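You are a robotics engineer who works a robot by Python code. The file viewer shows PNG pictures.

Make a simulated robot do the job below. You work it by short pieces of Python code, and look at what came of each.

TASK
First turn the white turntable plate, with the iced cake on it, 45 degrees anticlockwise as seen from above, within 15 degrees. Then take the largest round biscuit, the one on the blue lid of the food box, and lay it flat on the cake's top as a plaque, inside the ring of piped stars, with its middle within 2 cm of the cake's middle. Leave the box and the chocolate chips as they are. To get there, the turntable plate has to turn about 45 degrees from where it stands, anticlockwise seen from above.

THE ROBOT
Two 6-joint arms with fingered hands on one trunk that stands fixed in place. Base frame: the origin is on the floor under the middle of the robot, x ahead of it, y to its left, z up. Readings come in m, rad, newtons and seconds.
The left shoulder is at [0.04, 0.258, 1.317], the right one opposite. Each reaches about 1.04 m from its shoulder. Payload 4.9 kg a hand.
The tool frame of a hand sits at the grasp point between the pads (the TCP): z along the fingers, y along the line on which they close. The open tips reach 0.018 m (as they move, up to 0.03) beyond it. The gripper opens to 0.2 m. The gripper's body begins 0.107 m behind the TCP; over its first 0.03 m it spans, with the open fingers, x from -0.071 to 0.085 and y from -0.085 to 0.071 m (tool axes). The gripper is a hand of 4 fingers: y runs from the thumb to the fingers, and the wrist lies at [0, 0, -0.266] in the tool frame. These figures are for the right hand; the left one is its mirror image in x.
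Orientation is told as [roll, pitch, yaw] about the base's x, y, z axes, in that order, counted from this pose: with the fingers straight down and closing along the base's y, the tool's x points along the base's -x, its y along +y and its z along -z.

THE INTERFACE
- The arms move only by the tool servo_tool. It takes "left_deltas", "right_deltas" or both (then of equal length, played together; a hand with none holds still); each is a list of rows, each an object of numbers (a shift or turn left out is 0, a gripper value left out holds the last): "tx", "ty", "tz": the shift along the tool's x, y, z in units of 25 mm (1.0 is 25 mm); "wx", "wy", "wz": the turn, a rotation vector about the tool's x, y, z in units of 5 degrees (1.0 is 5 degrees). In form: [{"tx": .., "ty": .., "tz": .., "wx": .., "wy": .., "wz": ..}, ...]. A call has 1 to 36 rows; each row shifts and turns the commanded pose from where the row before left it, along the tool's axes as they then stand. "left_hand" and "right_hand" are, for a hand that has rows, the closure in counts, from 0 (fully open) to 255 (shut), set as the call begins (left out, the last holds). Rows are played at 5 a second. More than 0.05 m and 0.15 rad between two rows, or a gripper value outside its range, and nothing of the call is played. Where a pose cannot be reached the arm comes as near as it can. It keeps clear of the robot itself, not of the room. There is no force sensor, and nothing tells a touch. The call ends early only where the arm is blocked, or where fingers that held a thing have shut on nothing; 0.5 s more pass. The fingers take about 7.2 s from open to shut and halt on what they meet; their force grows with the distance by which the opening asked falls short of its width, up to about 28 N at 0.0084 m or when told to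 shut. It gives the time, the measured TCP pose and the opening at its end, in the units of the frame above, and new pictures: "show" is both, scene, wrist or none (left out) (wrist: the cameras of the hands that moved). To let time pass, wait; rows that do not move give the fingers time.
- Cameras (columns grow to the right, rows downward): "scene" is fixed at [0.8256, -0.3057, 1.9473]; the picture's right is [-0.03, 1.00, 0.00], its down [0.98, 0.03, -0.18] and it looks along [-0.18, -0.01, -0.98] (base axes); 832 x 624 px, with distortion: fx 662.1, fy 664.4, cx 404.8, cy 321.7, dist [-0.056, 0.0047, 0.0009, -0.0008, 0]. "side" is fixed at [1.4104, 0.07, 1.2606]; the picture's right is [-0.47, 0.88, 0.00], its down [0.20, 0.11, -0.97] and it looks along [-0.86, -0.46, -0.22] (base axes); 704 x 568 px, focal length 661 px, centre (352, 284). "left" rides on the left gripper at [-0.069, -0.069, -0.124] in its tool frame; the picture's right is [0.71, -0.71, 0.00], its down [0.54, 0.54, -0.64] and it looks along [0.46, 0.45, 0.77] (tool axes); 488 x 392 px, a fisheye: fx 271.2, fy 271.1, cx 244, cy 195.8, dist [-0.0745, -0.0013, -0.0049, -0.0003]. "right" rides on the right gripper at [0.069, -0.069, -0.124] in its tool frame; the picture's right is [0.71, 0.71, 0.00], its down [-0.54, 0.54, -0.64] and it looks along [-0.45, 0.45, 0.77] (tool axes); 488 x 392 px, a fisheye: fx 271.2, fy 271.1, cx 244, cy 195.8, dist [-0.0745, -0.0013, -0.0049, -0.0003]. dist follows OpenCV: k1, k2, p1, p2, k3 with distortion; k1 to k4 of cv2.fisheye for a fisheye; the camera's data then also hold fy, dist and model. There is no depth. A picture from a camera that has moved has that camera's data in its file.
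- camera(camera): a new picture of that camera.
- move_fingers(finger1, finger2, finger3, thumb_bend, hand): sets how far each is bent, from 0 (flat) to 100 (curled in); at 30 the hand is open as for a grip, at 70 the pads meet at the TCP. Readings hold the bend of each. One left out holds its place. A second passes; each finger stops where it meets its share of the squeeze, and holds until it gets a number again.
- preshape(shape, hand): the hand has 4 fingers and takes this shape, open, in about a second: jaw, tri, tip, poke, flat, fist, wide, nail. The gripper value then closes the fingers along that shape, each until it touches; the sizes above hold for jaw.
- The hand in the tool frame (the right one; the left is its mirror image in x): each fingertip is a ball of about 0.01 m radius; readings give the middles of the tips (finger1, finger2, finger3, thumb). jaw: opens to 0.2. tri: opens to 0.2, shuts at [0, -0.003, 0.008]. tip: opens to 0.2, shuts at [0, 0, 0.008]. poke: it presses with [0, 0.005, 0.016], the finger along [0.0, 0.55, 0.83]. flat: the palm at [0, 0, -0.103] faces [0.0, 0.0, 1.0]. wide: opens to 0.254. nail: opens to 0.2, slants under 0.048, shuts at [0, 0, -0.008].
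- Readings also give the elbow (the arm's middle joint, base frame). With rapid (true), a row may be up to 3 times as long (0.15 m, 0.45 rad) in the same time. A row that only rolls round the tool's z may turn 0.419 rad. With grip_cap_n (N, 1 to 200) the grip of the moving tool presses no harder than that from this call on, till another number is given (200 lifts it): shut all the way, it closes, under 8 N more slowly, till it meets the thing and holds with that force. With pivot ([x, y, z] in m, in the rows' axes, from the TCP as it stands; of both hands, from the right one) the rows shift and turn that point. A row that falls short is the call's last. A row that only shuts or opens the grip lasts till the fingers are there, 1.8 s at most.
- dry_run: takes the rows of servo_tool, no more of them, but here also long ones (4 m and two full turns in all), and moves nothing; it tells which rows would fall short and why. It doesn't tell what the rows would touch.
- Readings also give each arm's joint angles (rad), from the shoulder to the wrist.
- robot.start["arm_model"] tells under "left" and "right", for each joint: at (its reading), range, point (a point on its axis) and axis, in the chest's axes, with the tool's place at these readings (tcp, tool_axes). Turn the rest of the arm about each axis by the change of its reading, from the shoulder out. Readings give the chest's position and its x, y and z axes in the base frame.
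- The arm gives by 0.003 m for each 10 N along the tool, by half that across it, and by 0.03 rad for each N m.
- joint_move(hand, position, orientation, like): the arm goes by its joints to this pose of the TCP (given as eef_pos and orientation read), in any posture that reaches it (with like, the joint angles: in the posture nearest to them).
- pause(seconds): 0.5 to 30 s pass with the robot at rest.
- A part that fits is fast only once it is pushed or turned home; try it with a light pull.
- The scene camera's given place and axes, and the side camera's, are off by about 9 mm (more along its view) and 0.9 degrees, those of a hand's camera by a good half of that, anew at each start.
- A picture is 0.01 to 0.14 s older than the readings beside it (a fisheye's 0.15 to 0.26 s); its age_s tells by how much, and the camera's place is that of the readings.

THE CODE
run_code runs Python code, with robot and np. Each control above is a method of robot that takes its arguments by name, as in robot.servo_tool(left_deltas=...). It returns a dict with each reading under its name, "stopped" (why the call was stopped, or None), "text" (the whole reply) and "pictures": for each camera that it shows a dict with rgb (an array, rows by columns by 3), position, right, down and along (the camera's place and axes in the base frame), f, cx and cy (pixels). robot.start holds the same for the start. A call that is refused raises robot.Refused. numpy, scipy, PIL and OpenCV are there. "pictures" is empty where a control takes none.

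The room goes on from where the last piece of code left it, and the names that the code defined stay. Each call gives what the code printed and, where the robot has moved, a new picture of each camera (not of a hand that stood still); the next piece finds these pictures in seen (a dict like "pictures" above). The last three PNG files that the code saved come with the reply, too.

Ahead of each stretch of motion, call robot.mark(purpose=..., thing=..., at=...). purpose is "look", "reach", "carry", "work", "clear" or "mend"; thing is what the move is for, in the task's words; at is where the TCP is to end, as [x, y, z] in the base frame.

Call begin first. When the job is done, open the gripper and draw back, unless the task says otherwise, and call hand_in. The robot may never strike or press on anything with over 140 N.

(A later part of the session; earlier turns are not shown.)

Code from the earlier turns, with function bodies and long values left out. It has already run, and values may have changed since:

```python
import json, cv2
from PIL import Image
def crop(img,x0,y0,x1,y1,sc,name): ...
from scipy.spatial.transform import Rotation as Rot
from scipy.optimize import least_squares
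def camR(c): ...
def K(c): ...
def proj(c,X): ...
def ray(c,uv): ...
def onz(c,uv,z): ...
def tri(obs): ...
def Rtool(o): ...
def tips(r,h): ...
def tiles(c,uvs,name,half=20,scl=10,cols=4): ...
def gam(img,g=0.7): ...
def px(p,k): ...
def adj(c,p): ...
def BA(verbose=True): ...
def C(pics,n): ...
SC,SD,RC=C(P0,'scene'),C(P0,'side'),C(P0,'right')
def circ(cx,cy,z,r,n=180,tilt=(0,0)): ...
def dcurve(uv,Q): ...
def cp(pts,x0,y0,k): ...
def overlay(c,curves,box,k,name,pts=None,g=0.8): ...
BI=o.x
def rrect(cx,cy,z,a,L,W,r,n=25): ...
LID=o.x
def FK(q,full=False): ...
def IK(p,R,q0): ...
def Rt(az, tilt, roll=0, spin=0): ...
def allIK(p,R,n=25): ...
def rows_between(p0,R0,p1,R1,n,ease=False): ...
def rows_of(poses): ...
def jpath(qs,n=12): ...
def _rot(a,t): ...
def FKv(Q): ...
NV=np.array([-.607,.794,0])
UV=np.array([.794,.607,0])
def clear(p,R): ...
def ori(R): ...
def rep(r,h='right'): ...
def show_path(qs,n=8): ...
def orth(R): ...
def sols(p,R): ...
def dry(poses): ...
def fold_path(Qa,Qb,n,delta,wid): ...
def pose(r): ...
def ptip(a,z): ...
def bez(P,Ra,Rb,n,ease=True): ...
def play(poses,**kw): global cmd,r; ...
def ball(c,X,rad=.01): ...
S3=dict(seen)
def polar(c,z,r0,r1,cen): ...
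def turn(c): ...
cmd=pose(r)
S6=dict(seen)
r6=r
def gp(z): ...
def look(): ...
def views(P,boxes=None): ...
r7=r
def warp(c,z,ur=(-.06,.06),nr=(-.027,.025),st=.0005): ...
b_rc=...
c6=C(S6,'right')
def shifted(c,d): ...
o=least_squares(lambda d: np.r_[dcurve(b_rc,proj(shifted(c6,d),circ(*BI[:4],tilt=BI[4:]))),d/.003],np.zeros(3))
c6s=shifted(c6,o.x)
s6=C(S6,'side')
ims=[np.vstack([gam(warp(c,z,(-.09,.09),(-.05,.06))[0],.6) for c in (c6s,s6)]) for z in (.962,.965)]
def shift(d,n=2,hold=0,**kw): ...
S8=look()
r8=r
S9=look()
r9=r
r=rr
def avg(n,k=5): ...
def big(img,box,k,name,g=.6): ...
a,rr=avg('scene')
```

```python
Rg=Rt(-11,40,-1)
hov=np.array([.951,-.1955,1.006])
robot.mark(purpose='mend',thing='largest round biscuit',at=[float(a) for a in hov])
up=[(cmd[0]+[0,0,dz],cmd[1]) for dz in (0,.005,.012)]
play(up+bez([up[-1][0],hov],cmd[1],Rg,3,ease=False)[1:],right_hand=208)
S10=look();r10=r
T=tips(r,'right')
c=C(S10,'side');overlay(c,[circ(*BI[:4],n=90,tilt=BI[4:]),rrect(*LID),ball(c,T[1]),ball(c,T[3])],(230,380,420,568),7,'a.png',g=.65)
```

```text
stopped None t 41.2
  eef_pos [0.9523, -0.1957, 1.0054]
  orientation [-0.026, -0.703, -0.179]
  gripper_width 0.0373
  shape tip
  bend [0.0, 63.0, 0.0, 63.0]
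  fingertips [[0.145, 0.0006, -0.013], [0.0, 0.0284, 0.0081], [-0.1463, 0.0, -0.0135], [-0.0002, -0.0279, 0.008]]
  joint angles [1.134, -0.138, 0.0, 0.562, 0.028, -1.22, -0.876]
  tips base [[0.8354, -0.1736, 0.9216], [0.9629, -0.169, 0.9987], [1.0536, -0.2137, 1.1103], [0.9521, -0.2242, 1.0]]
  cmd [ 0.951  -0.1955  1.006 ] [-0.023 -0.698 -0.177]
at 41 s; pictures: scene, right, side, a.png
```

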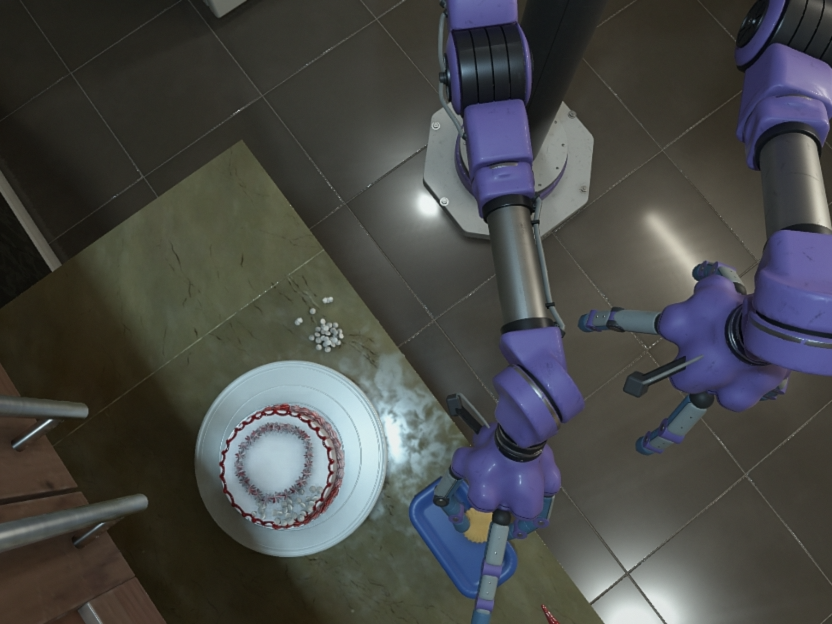

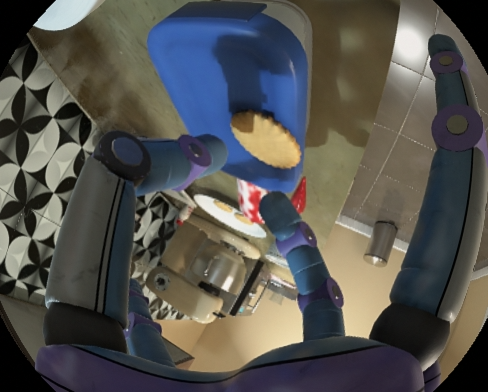

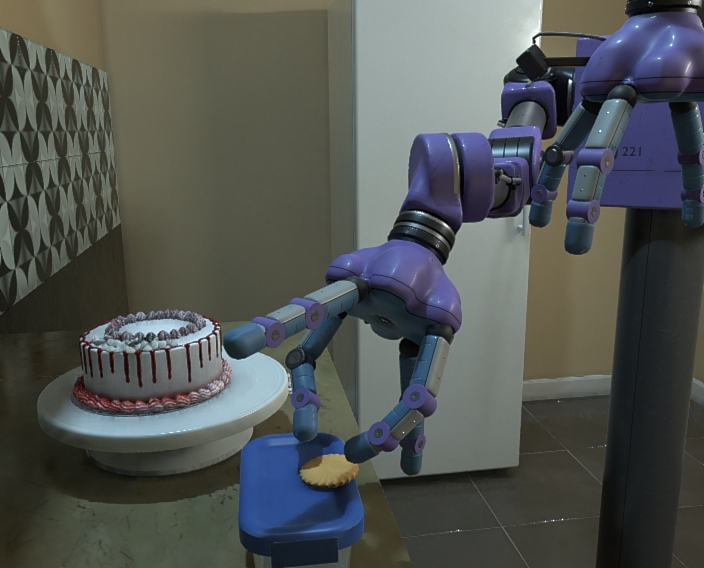

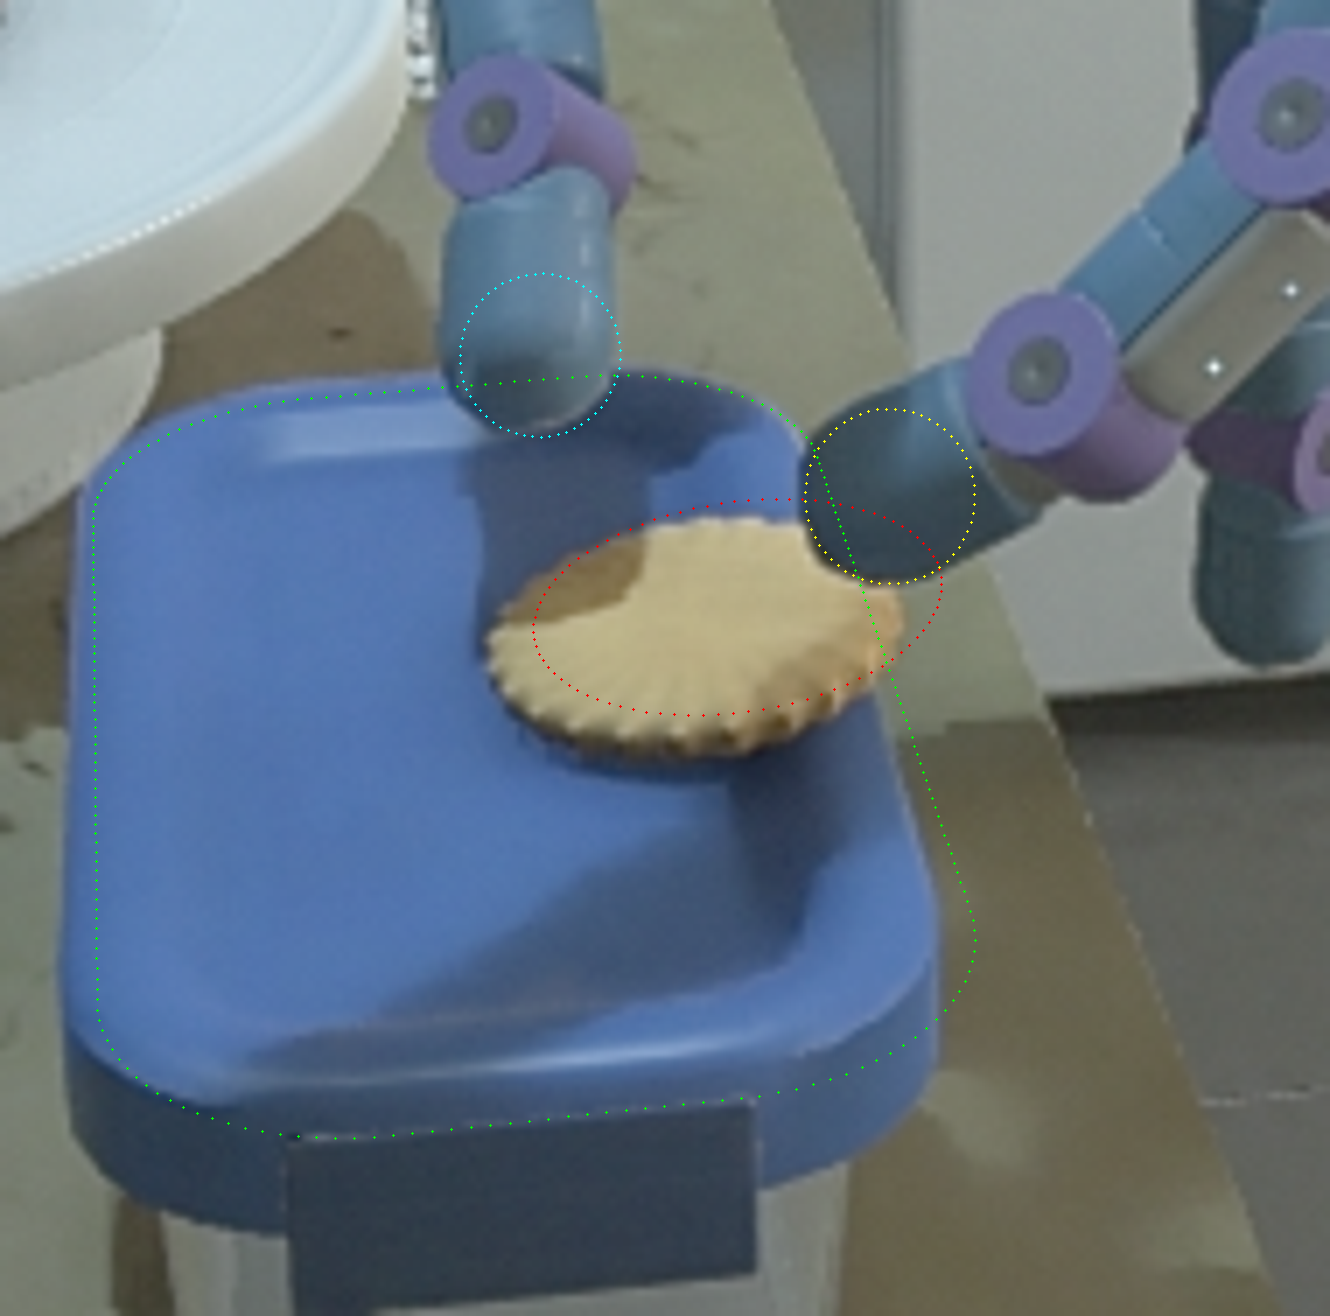

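```python
r=robot.preshape(shape='nail',hand='right');rep(r)
S11=look();r11=r
cmd0=list(cmd)
cmd=pose(r)
play(bez([cmd[0],[.958,-.197,1.003]],cmd[1],Rt(-16,41,2),24),right_hand=185,grip_cap_n=20)
S12=look();r12=r
views(S12,[('side',(260,360,440,510),7,'a.png'),('right',(120,70,350,290),6,'b.png'),('scene',(400,460,570,610),8,'c.png')])
```

```text
stopped None t 42.1
  eef_pos [0.9528, -0.1964, 1.0057]
  orientation [-0.025, -0.701, -0.182]
  gripper_width 0.1863
  shape nail
  bend [0.0, 33.0, 0.0, 33.0]
  fingertips [[0.145, 0.0006, -0.013], [0.0003, 0.1006, 0.0111], [-0.1463, 0.0, -0.0135], [0.0005, -0.1065, 0.0085]]
  joint angles [1.131, -0.138, 0.0, 0.565, 0.028, -1.222, -0.876]
  tips base [[0.8358, -0.1739, 0.9221], [0.9794, -0.0993, 0.9951], [1.0543, -0.2147, 1.1104], [0.9368, -0.3019, 1.0009]]
stopped None t 47.4
  eef_pos [0.9574, -0.1969, 1.003]
  orientation [0.043, -0.715, -0.301]
  gripper_width 0.0547
  shape nail
  bend [0.0, 62.0, 0.0, 53.0]
  fingertips [[0.1462, 0.0003, -0.0132], [-0.0002, 0.0368, -0.0025], [-0.1463, 0.0, -0.0135], [0.0006, -0.0367, -0.0034]]
  joint angles [1.155, -0.138, 0.0, 0.506, -0.012, -1.171, -0.775]
  tips base [[0.8436, -0.1619, 0.9171], [0.9659, -0.1611, 1.0062], [1.0543, -0.2276, 1.1091], [0.9449, -0.2316, 1.004]]
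  cmd [ 0.958 -0.197  1.003] [ 0.046 -0.715 -0.31 ]
at 47 s; pictures: scene, right, side, a.png, b.png, c.png
```

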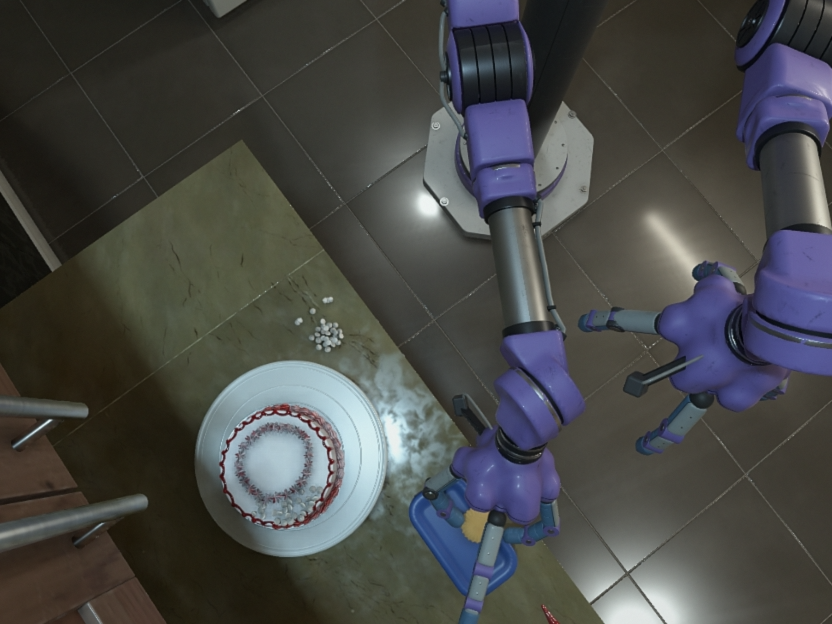

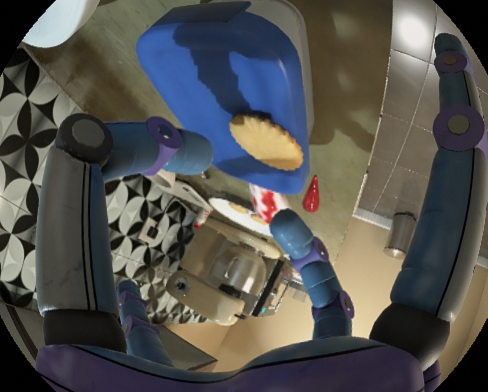

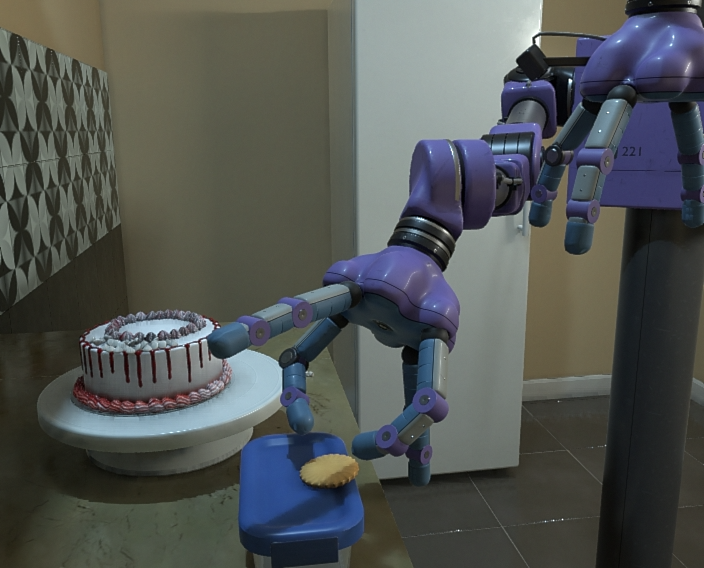

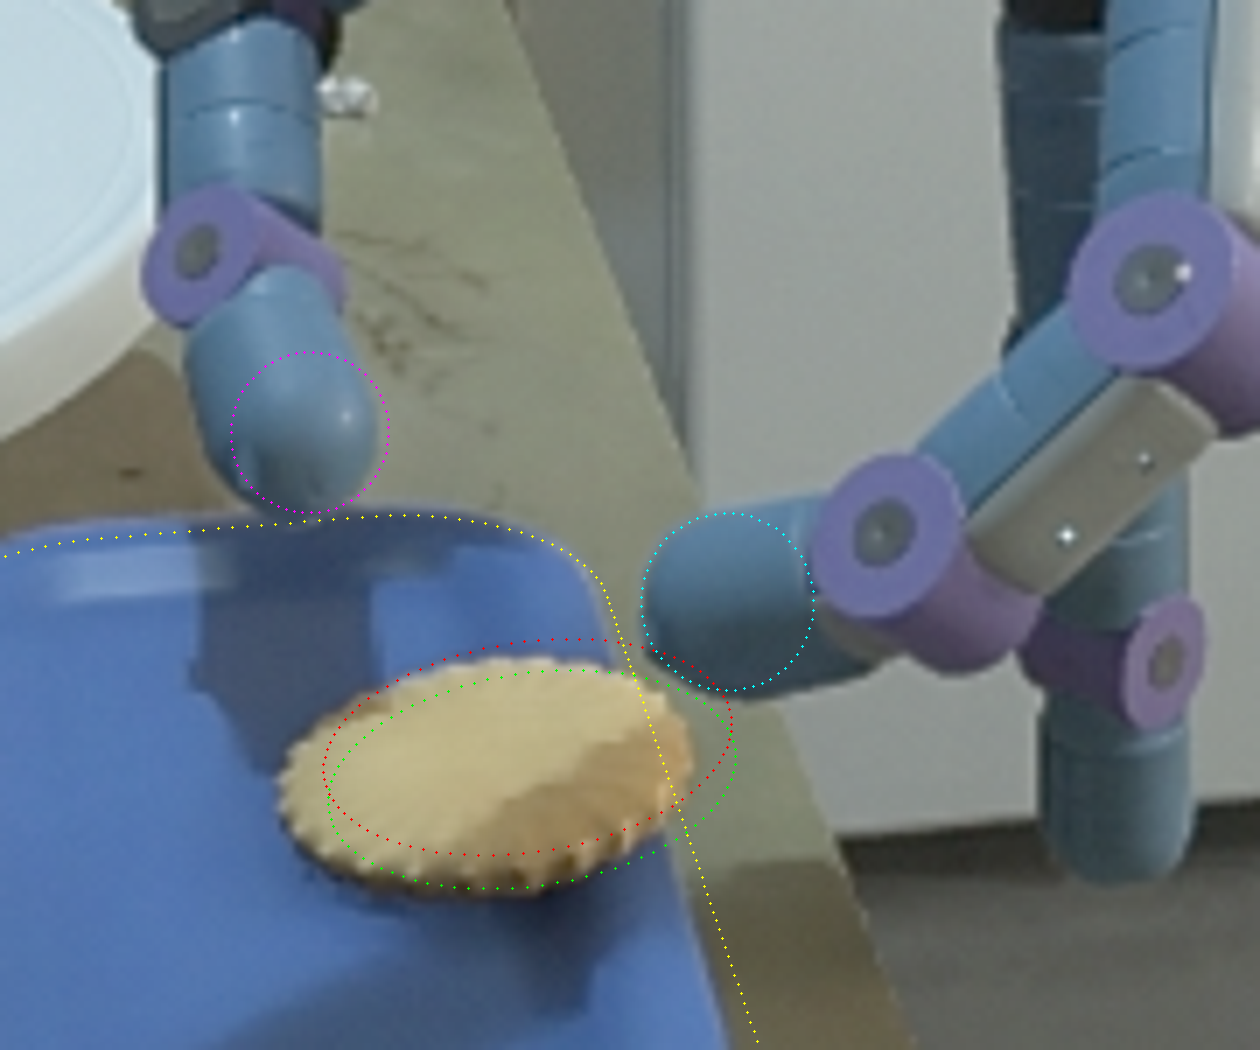

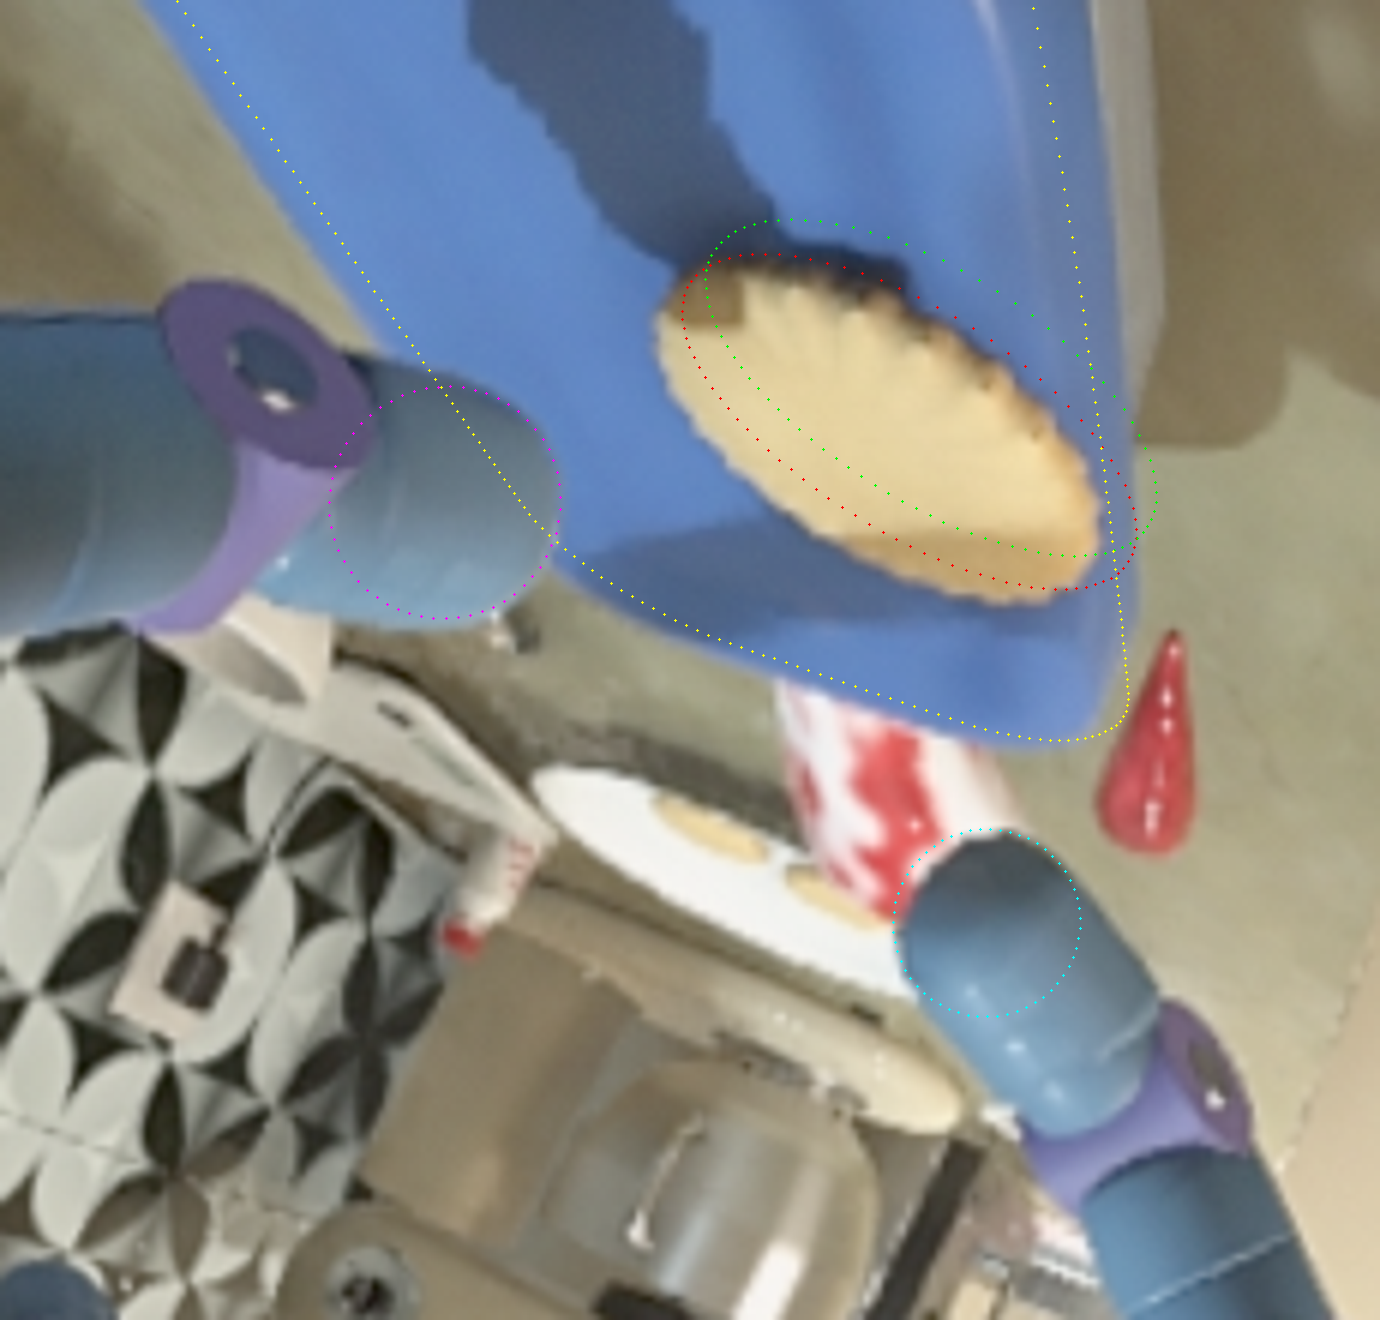

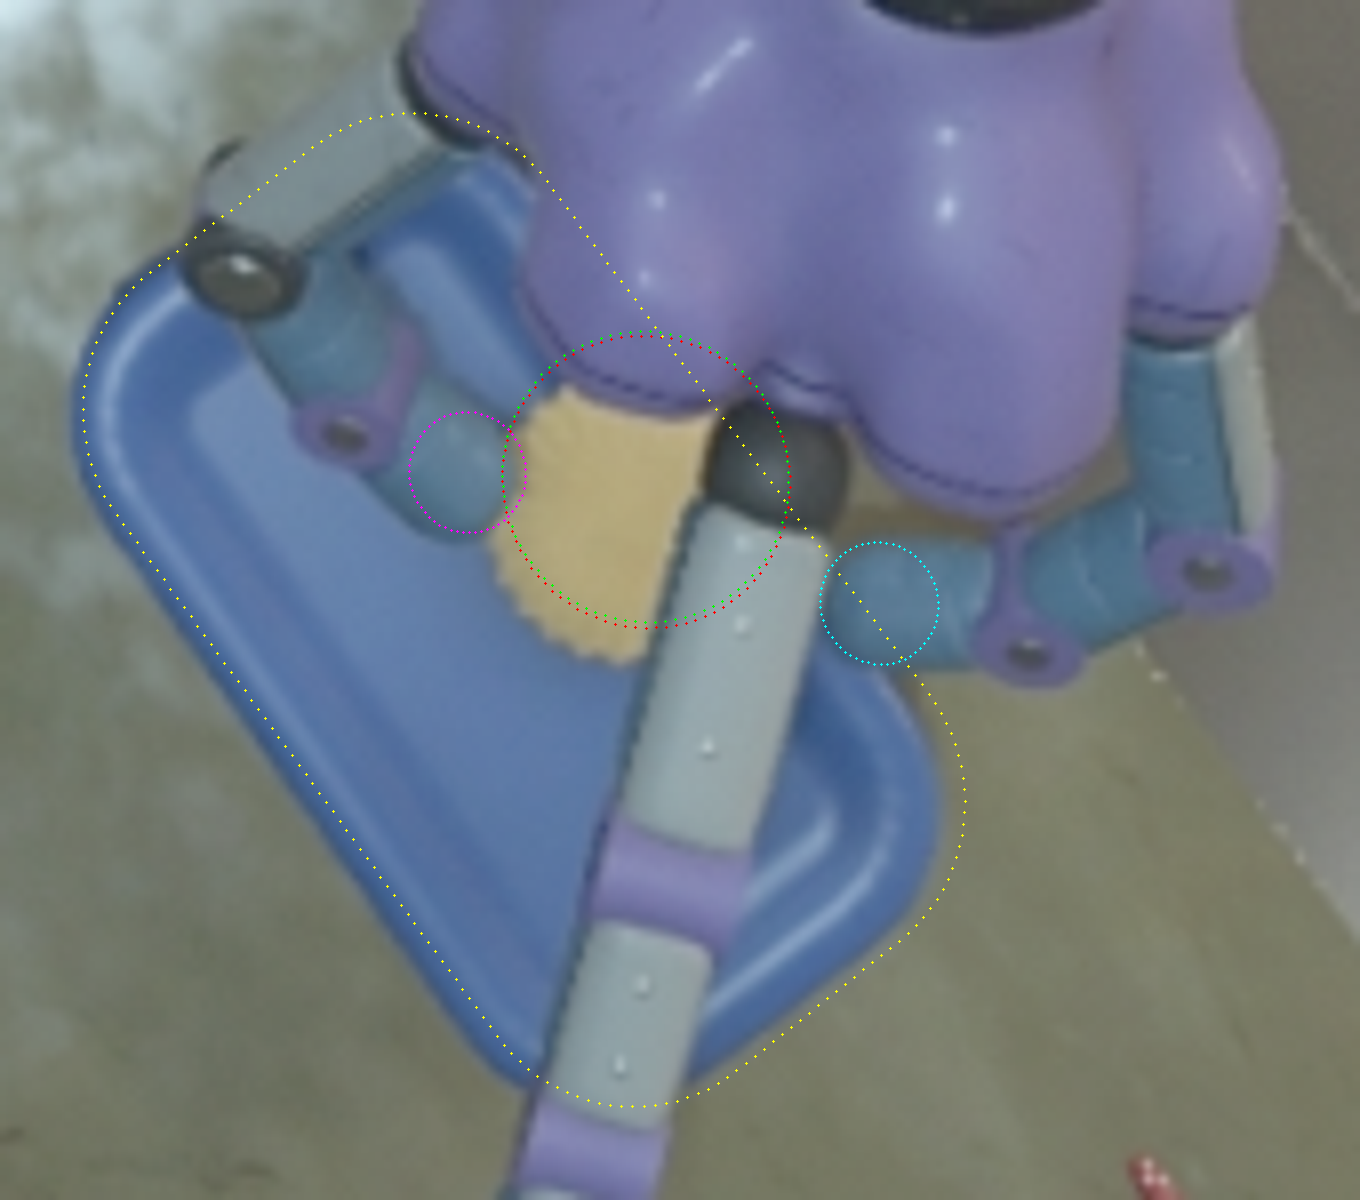

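```python
def bmask_pts(c,x,k=6):
    # subpixel outline of the biscuit where it borders the blue lid
    Q=proj(c,circ(*x[:4],n=73,tilt=x[4:]))[:-1]; cen=Q.mean(0); im=c['rgb'].astype(np.float32); f=(im[...,0]-im[...,2])
    out=[]
    for q in Q:
        d=(q-cen);L=np.linalg.norm(d);d/=L; t=np.arange(L-5,L+6,.1); uv=(cen+t[:,None]*d).astype(np.float32)
        v=cv2.remap(f,uv[None,:,0],uv[None,:,1],cv2.INTER_LINEAR)[0]
        if v[0]>20 and v[-1]<-35:
            h=(v[:10].mean()+v[-10:].mean())/2; out.append(uv[np.argmax(v<h)])
    return np.array(out)
b_sd2=cp([(278,795),(300,748),(370,705),(450,668),(535,657),(620,672),(680,712),(692,755),(665,805),(590,848),(510,870),(420,877),(340,860),(295,830)],260,360,7)
b_rc2=cp([(655,335),(675,280),(740,262),(830,285),(920,335),(1010,405),(1070,480),(1090,545),(1060,593),(1000,603),(920,587),(830,545),(740,478),(680,405)],120,70,6)
x0=np.array([.957,-.2,.9715,.0255,.07,.065])
b_sc2=bmask_pts(C(S11,'scene'),x0);print(len(b_sc2))
def f(x):
    Q=circ(*x[:3],.0255,tilt=x[3:5])
    return np.r_[dcurve(b_sc2,proj(SC,Q))*.6,dcurve(b_sd2,proj(SD,Q)),dcurve(b_rc2,proj(shifted(C(S12,'right'),x[5:8]),Q)),x[5:8]/.001]
o=least_squares(f,np.r_[x0[:3],x0[4:],0,0,0],loss='soft_l1',x_scale=[.001]*3+[.03]*2+[.001]*3);print(o.x.round(4),o.fun.round(1))
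BI0=BI.copy();LID0=LID.copy()
BI=np.r_[o.x[:3],.0255,o.x[3:5]];nb=Rot.from_rotvec([*BI[4:],0]).apply([0,0,1]);print(nb,np.degrees(np.arccos(nb[2])))
def lid_pts(c,L):
    Q=proj(c,rrect(*L))[::4]; cen=Q.mean(0); im=c['rgb'].astype(np.float32); f=im[...,2]-im[...,1];out=[]
    for q in Q:
        d=(q-cen);l=np.linalg.norm(d);d/=l; t=np.arange(l-6,l+7,.1); uv=(cen+t[:,None]*d).astype(np.float32)
        v=cv2.remap(f,uv[None,:,0],uv[None,:,1],cv2.INTER_LINEAR)[0]
        if v[0]>25 and v[-1]<0: out.append(uv[np.argmax(v<(v[:10].mean()+v[-10:].mean())/2)])
    return np.array(out)
def fit_lid(c,L):
    P=lid_pts(c,L)
    o=least_squares(lambda x:dcurve(P,proj(c,rrect(x[0],x[1],L[2],x[2],*L[4:]))),[L[0],L[1],L[3]],loss='cauchy',x_scale=[.001,.001,.02]);return o.x
l0=fit_lid(SC,LID0);l1=fit_lid(C(S11,'scene'),LID0);print(l0,l1,l1-l0)
LID=LID0.copy();LID[[0,1,3]]+=l1-l0
NV2=np.array([-np.sin(LID[3]),np.cos(LID[3]),0]);print('centre to lid edge',LID[5]/2-(BI[:3]-LID[:3])@NV2)
views(S12,[('side',(260,360,440,510),7,'a.png'),('right',(120,70,350,290),6,'b.png')]);views(S11,[('scene',(400,460,570,610),8,'c.png')])
```

```text
49
[ 9.572e-01 -1.996e-01  9.714e-01  9.940e-02  3.710e-02  6.000e-04
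 -6.000e-04 -6.000e-04] [ 0.4  0.5  0.4  0.7  0.8  0.4  1.   1.4  1.6  1.8  1.9  1.9  1.8  1.7
  1.5  1.   0.4  0.1  0.4  0.3  0.3  0.4  0.3  0.3  0.3  0.2  0.2  0.3
  0.2  0.2  0.3  0.2  0.2  0.2  0.1  0.1  0.2  0.   0.   0.1  0.1  0.1
  0.   0.2  0.2  0.2  0.4  0.4  0.3  0.1  0.   0.5  1.1  1.4  0.8  0.3
  0.5  1.   0.7  0.6  0.6  0.1  0.2  0.4  0.2  1.   0.5  0.2  0.   0.4
  0.5  0.2  0.2  0.7  0.9  0.9  0.3  0.6 -0.6 -0.6]
[ 0.03698451 -0.09919402  0.99438056] 6.076980734639682
[ 0.97333484 -0.21931305  0.65412783] [ 0.97318472 -0.22277939  0.6389959 ] [-0.00015012 -0.00346634 -0.01513194]
centre to lid edge 0.02123599582428851
at 47 s; pictures: a.png, b.png, c.png
```

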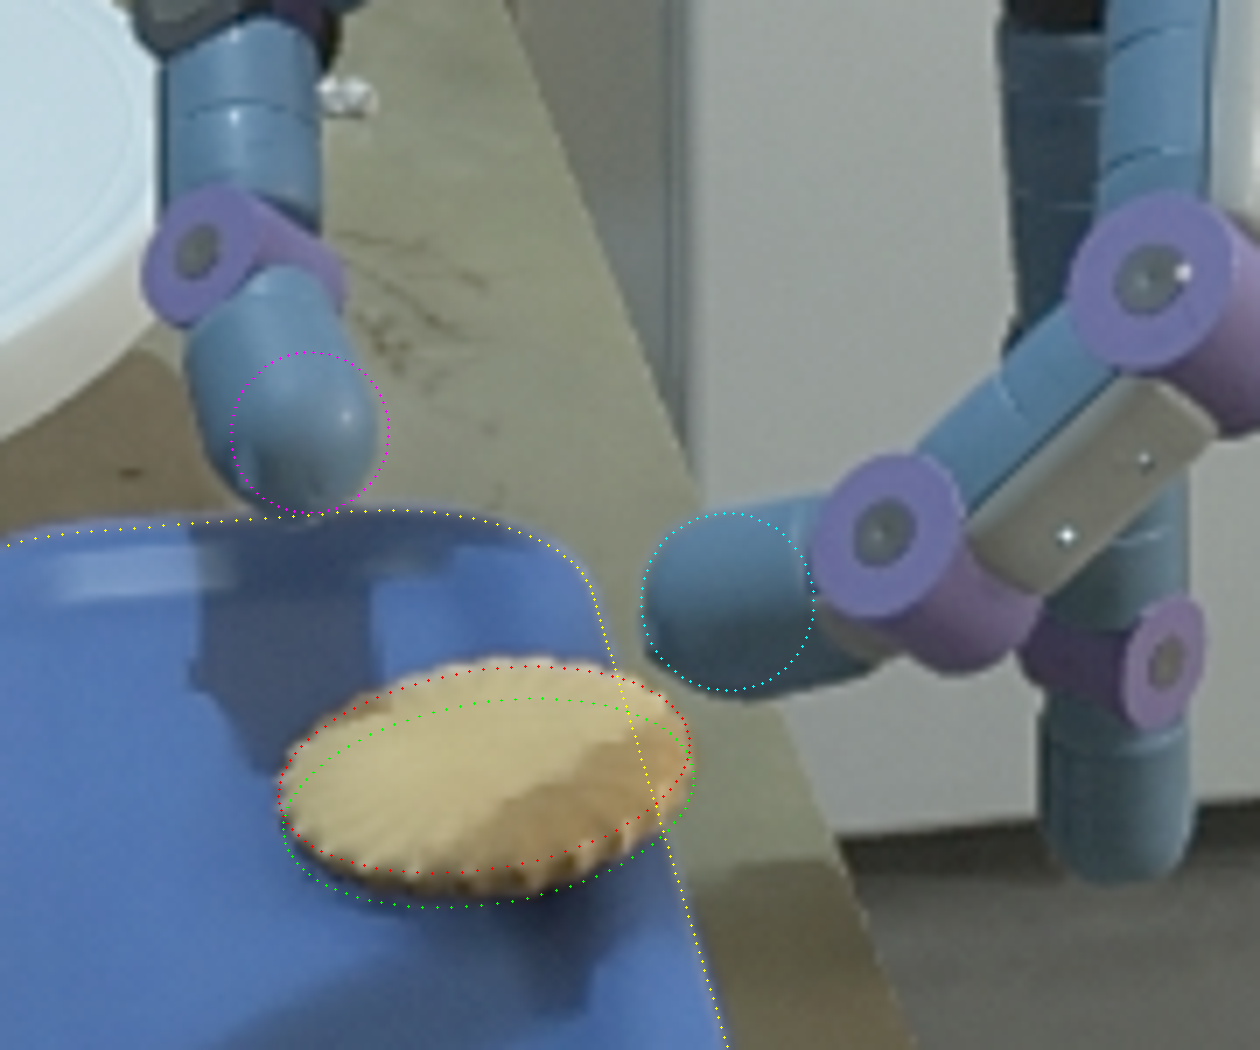

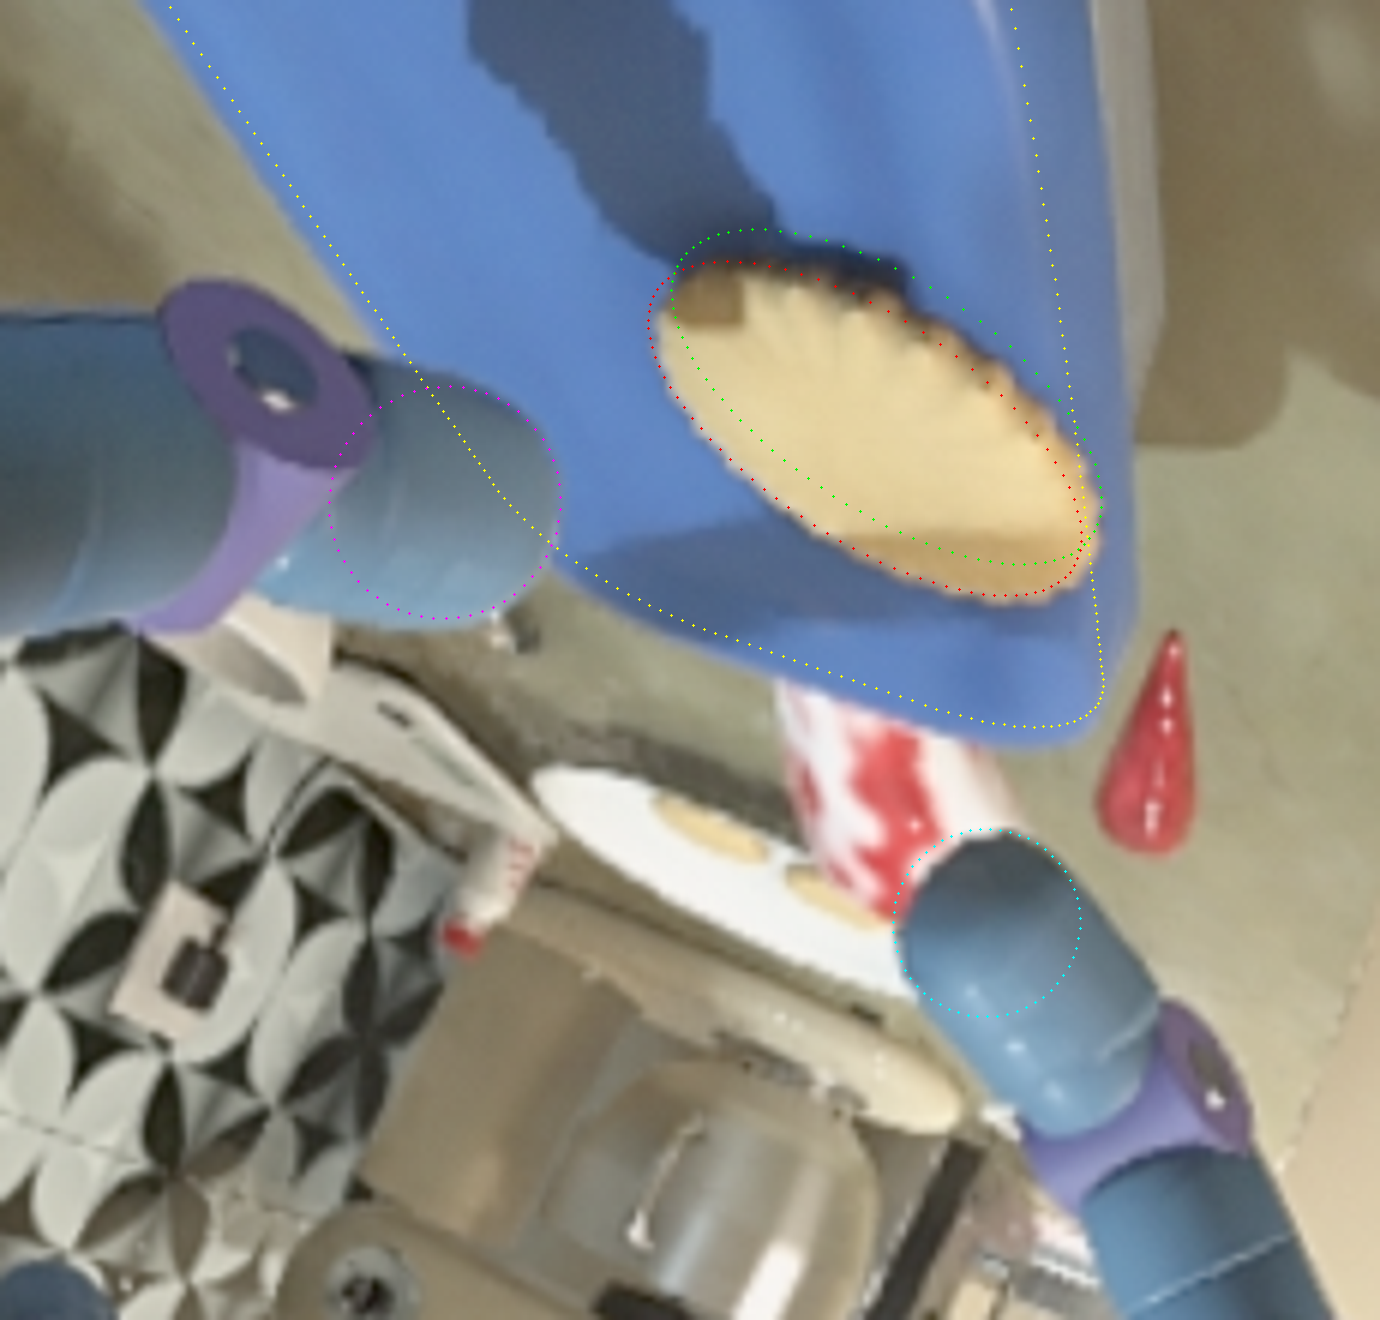

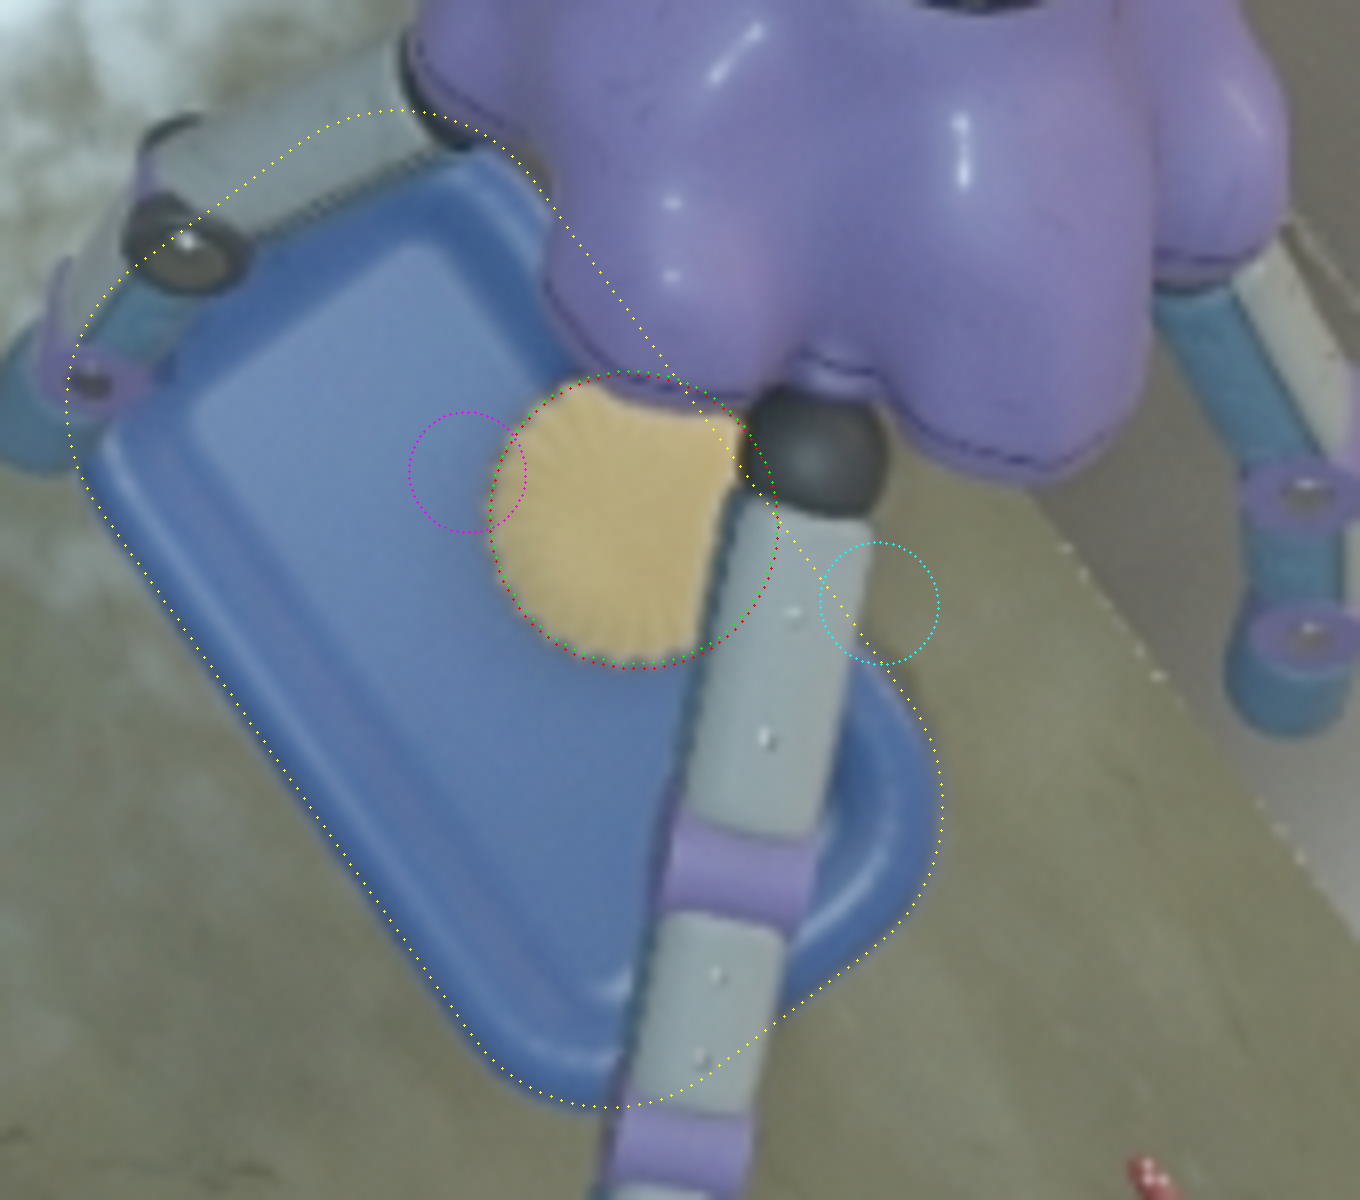

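```python
def tool(r,X): p,R=pose(r); return R.T@(X-p)
data={'S12':(r12,[(cp([(884,532)],260,360,7),cp([(1028,655)],400,460,8)),(cp([(197,250)],260,360,7),cp([(347,437)],400,460,8))]),
'S6':(r6,[(cp([(992,443)],270,360,8),cp([(1003,588)],420,470,9)),(cp([(260,145)],270,360,8),cp([(248,300)],420,470,9))]),
'S7':(r7,[(cp([(962,417)],280,410,9),cp([(937,589)],420,470,9)),(cp([(185,43)],280,410,9),cp([(245,322)],420,470,9))]),
'S9':(r9,[(cp([(873,361)],280,410,9),cp([(937,548)],400,465,8)),(cp([(266,64)],280,410,9),cp([(445,343)],400,465,8))])}
for k,(rr,L) in data.items():
    for (a,b),i in zip(L,(1,3)):
        X,e=tri([(SD,a[0]),(SC,b[0])]); t=tool(rr,X); d=np.array(rr['right_fingertips'][i])-t
        print(k,i,X.round(4),t.round(4),'link',np.hypot(d[1],d[2]).round(4),'slant',np.degrees(np.arctan2(abs(d[1]),d[2])).round(1),e)
a,_=avg('side');big(a,(275,385,405,490),10,'a.png')
a,_=avg('right');big(a,(150,105,330,270),7,'b.png')
```

```text
S12 1 [ 0.9717 -0.1385  1.0225] [-0.01    0.0607 -0.0146] link 0.0268 slant 63.2 [array([-0.2,  0. ]), array([ 0.1, -0. ])]
S12 3 [ 0.9371 -0.2533  1.0218] [-0.0103 -0.0592 -0.0185] link 0.027 slant 56.1 [array([-0.,  0.]), array([ 0., -0.])]
S6 1 [ 0.9612 -0.1368  1.036 ] [-0.0102  0.0612 -0.0104] link 0.0262 slant 45.0 [array([-0.2,  0. ]), array([ 0.1, -0.1])]
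S6 3 [ 0.9208 -0.2482  1.034 ] [-0.01   -0.0572 -0.0161] link 0.0272 slant 29.3 [array([-0.3,  0. ]), array([ 0.2, -0.1])]
S7 1 [ 0.9663 -0.1407  1.002 ] [-0.0094  0.0587 -0.0107] link 0.0267 slant 46.5 [array([-0.4,  0. ]), array([ 0.2, -0.1])]
S7 3 [ 0.9276 -0.2468  1.0006] [-0.0095 -0.0541 -0.0165] link 0.028 slant 29.4 [array([-0.1,  0. ]), array([ 0.1, -0. ])]
S9 1 [ 0.9635 -0.1507  1.0039] [-0.0126  0.0483 -0.0094] link 0.0261 slant 48.8 [array([-0.2,  0. ]), array([ 0.1, -0.1])]
S9 3 [ 0.9302 -0.2353  1.0017] [-0.0104 -0.0425 -0.0148] link 0.0285 slant 34.2 [array([-0.,  0.]), array([ 0., -0.])]
at 47 s; pictures: a.png, b.png
```

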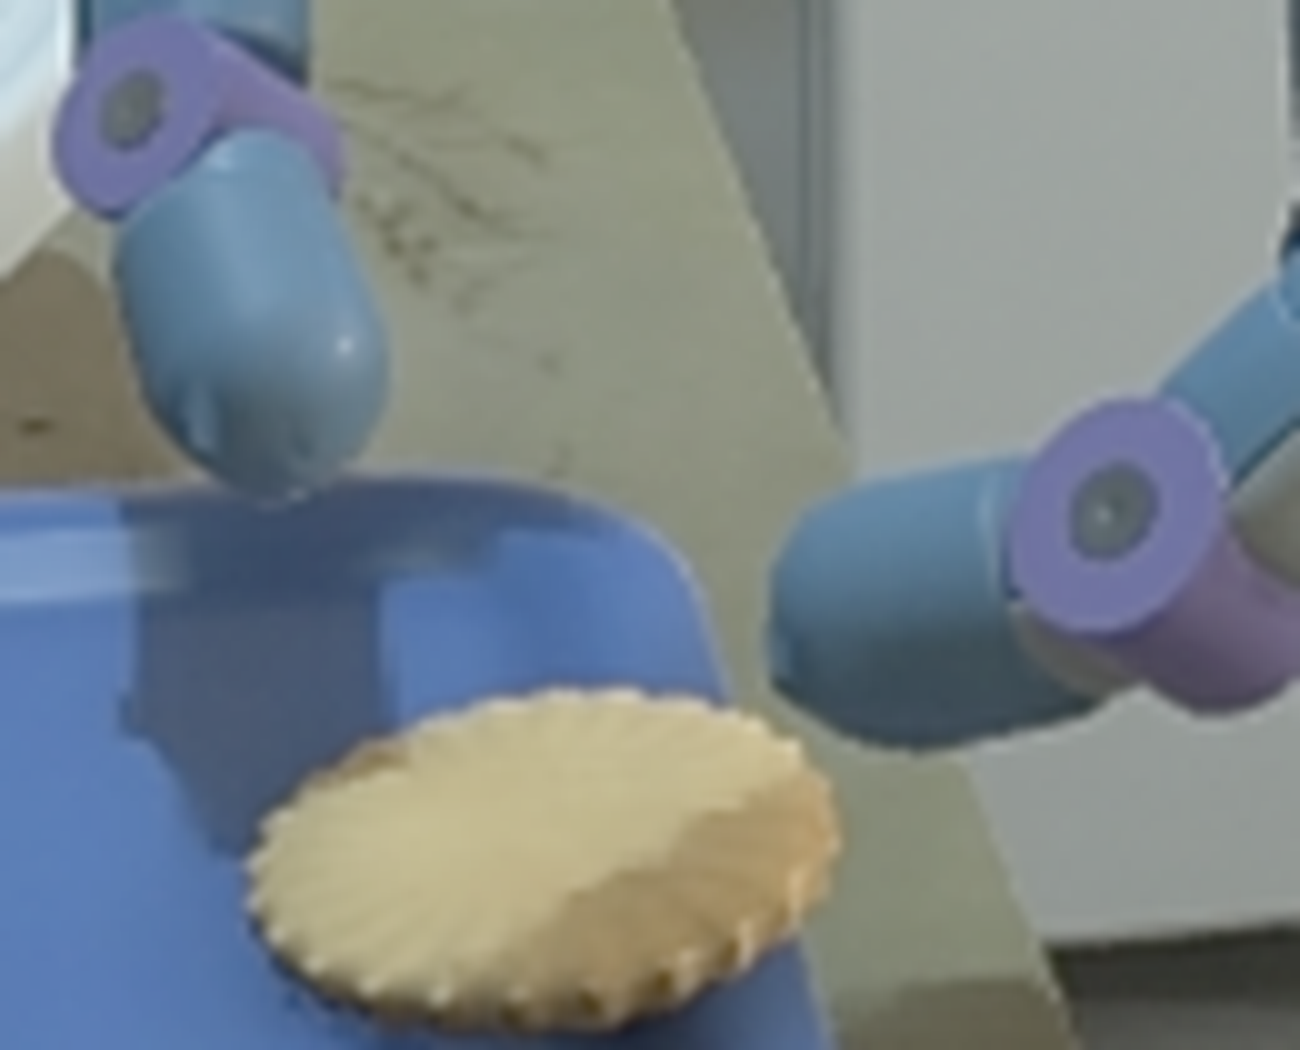

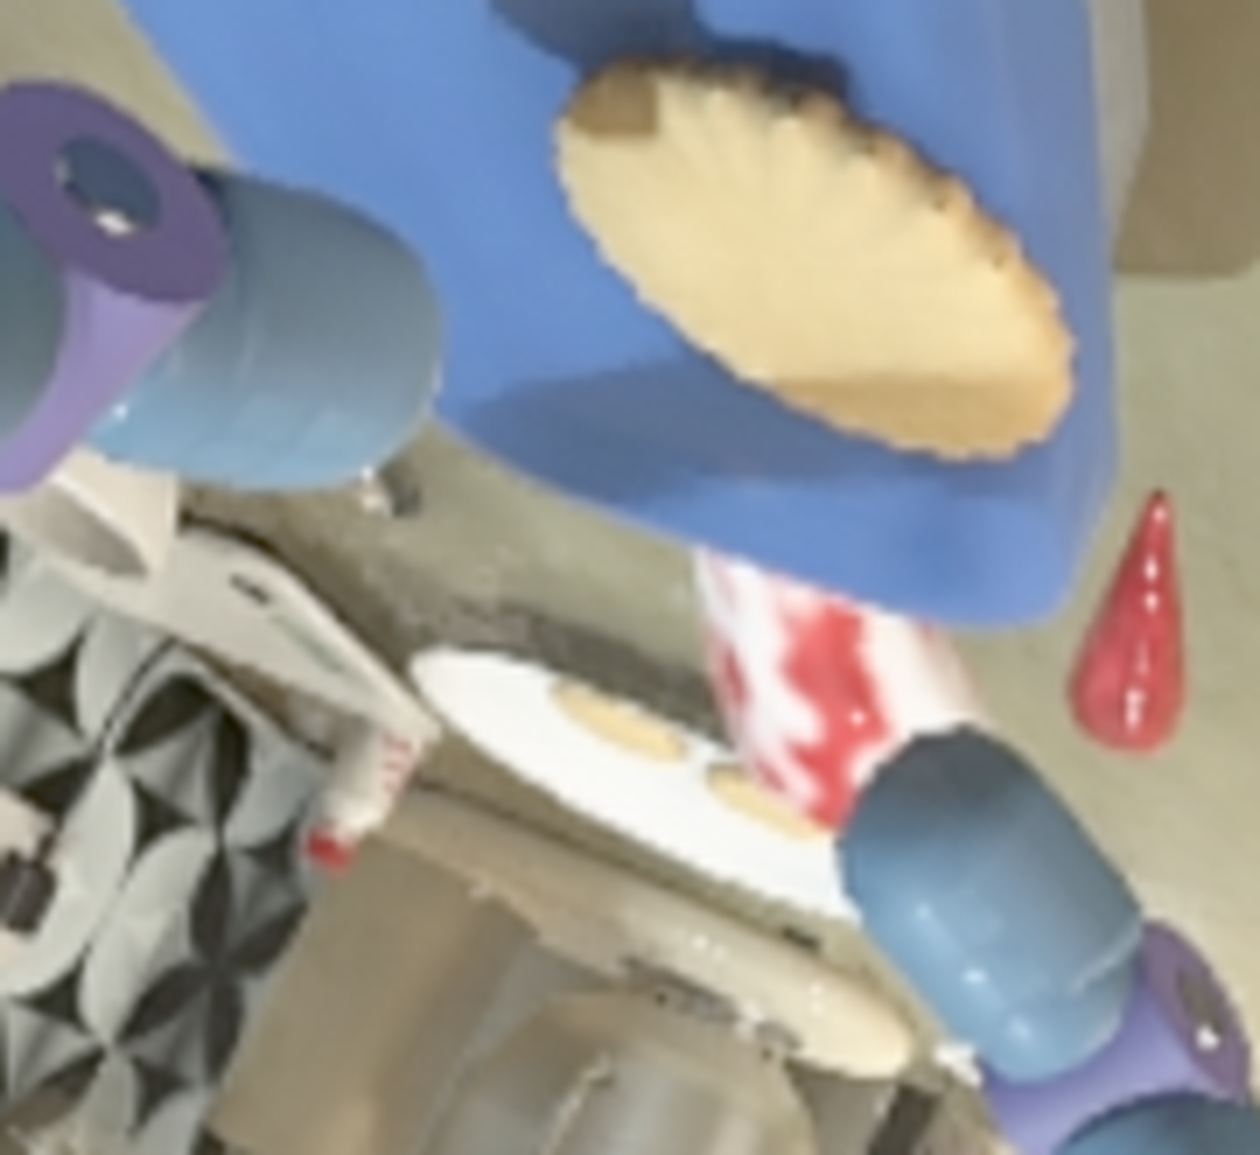

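```python
p,R=pose(r12);F=np.array(r12['right_fingertips'])
def corners(x,i):
    w,inw,z=x;sg=-1 if i==1 else 1
    c=np.array([0,F[i][1],F[i][2]]); return np.array([c+[-w,sg*inw,z],c+[w,sg*inw,z]])@R.T+p
th=cp([(207,447),(300,488)],275,385,10)
o=least_squares(lambda x:np.r_[(proj(SD,corners(x,3))-th).ravel()],[.005,.005,.009],x_scale=.001);print('thumb w,inward,z',o.x.round(4),o.fun.round(1))
o=least_squares(lambda x:np.r_[proj(SD,corners(x,1))[0]-cp([(777,682)],275,385,10)[0],proj(C(S12,'right'),corners(x,1))[1]-cp([(965,730)],150,105,7)[0]],[.005,.005,.009],x_scale=.001);print('finger2',o.x.round(4),o.fun.round(1))
big(S10['side']['rgb'],(275,395,405,490),10,'a.png')
big(S3['right']['rgb'],(170,140,350,300),7,'b.png')
big(S11['side']['rgb'],(225,350,475,520),5,'c.png')
```

```text
thumb w,inward,z [0.0064 0.0017 0.0094] [ 0.3 -0.6 -0.4  0.6]
finger2 [0.0055 0.0021 0.0086] [ 1.2 -0.4 -0.2 -1. ]
at 47 s; pictures: a.png, b.png, c.png
```

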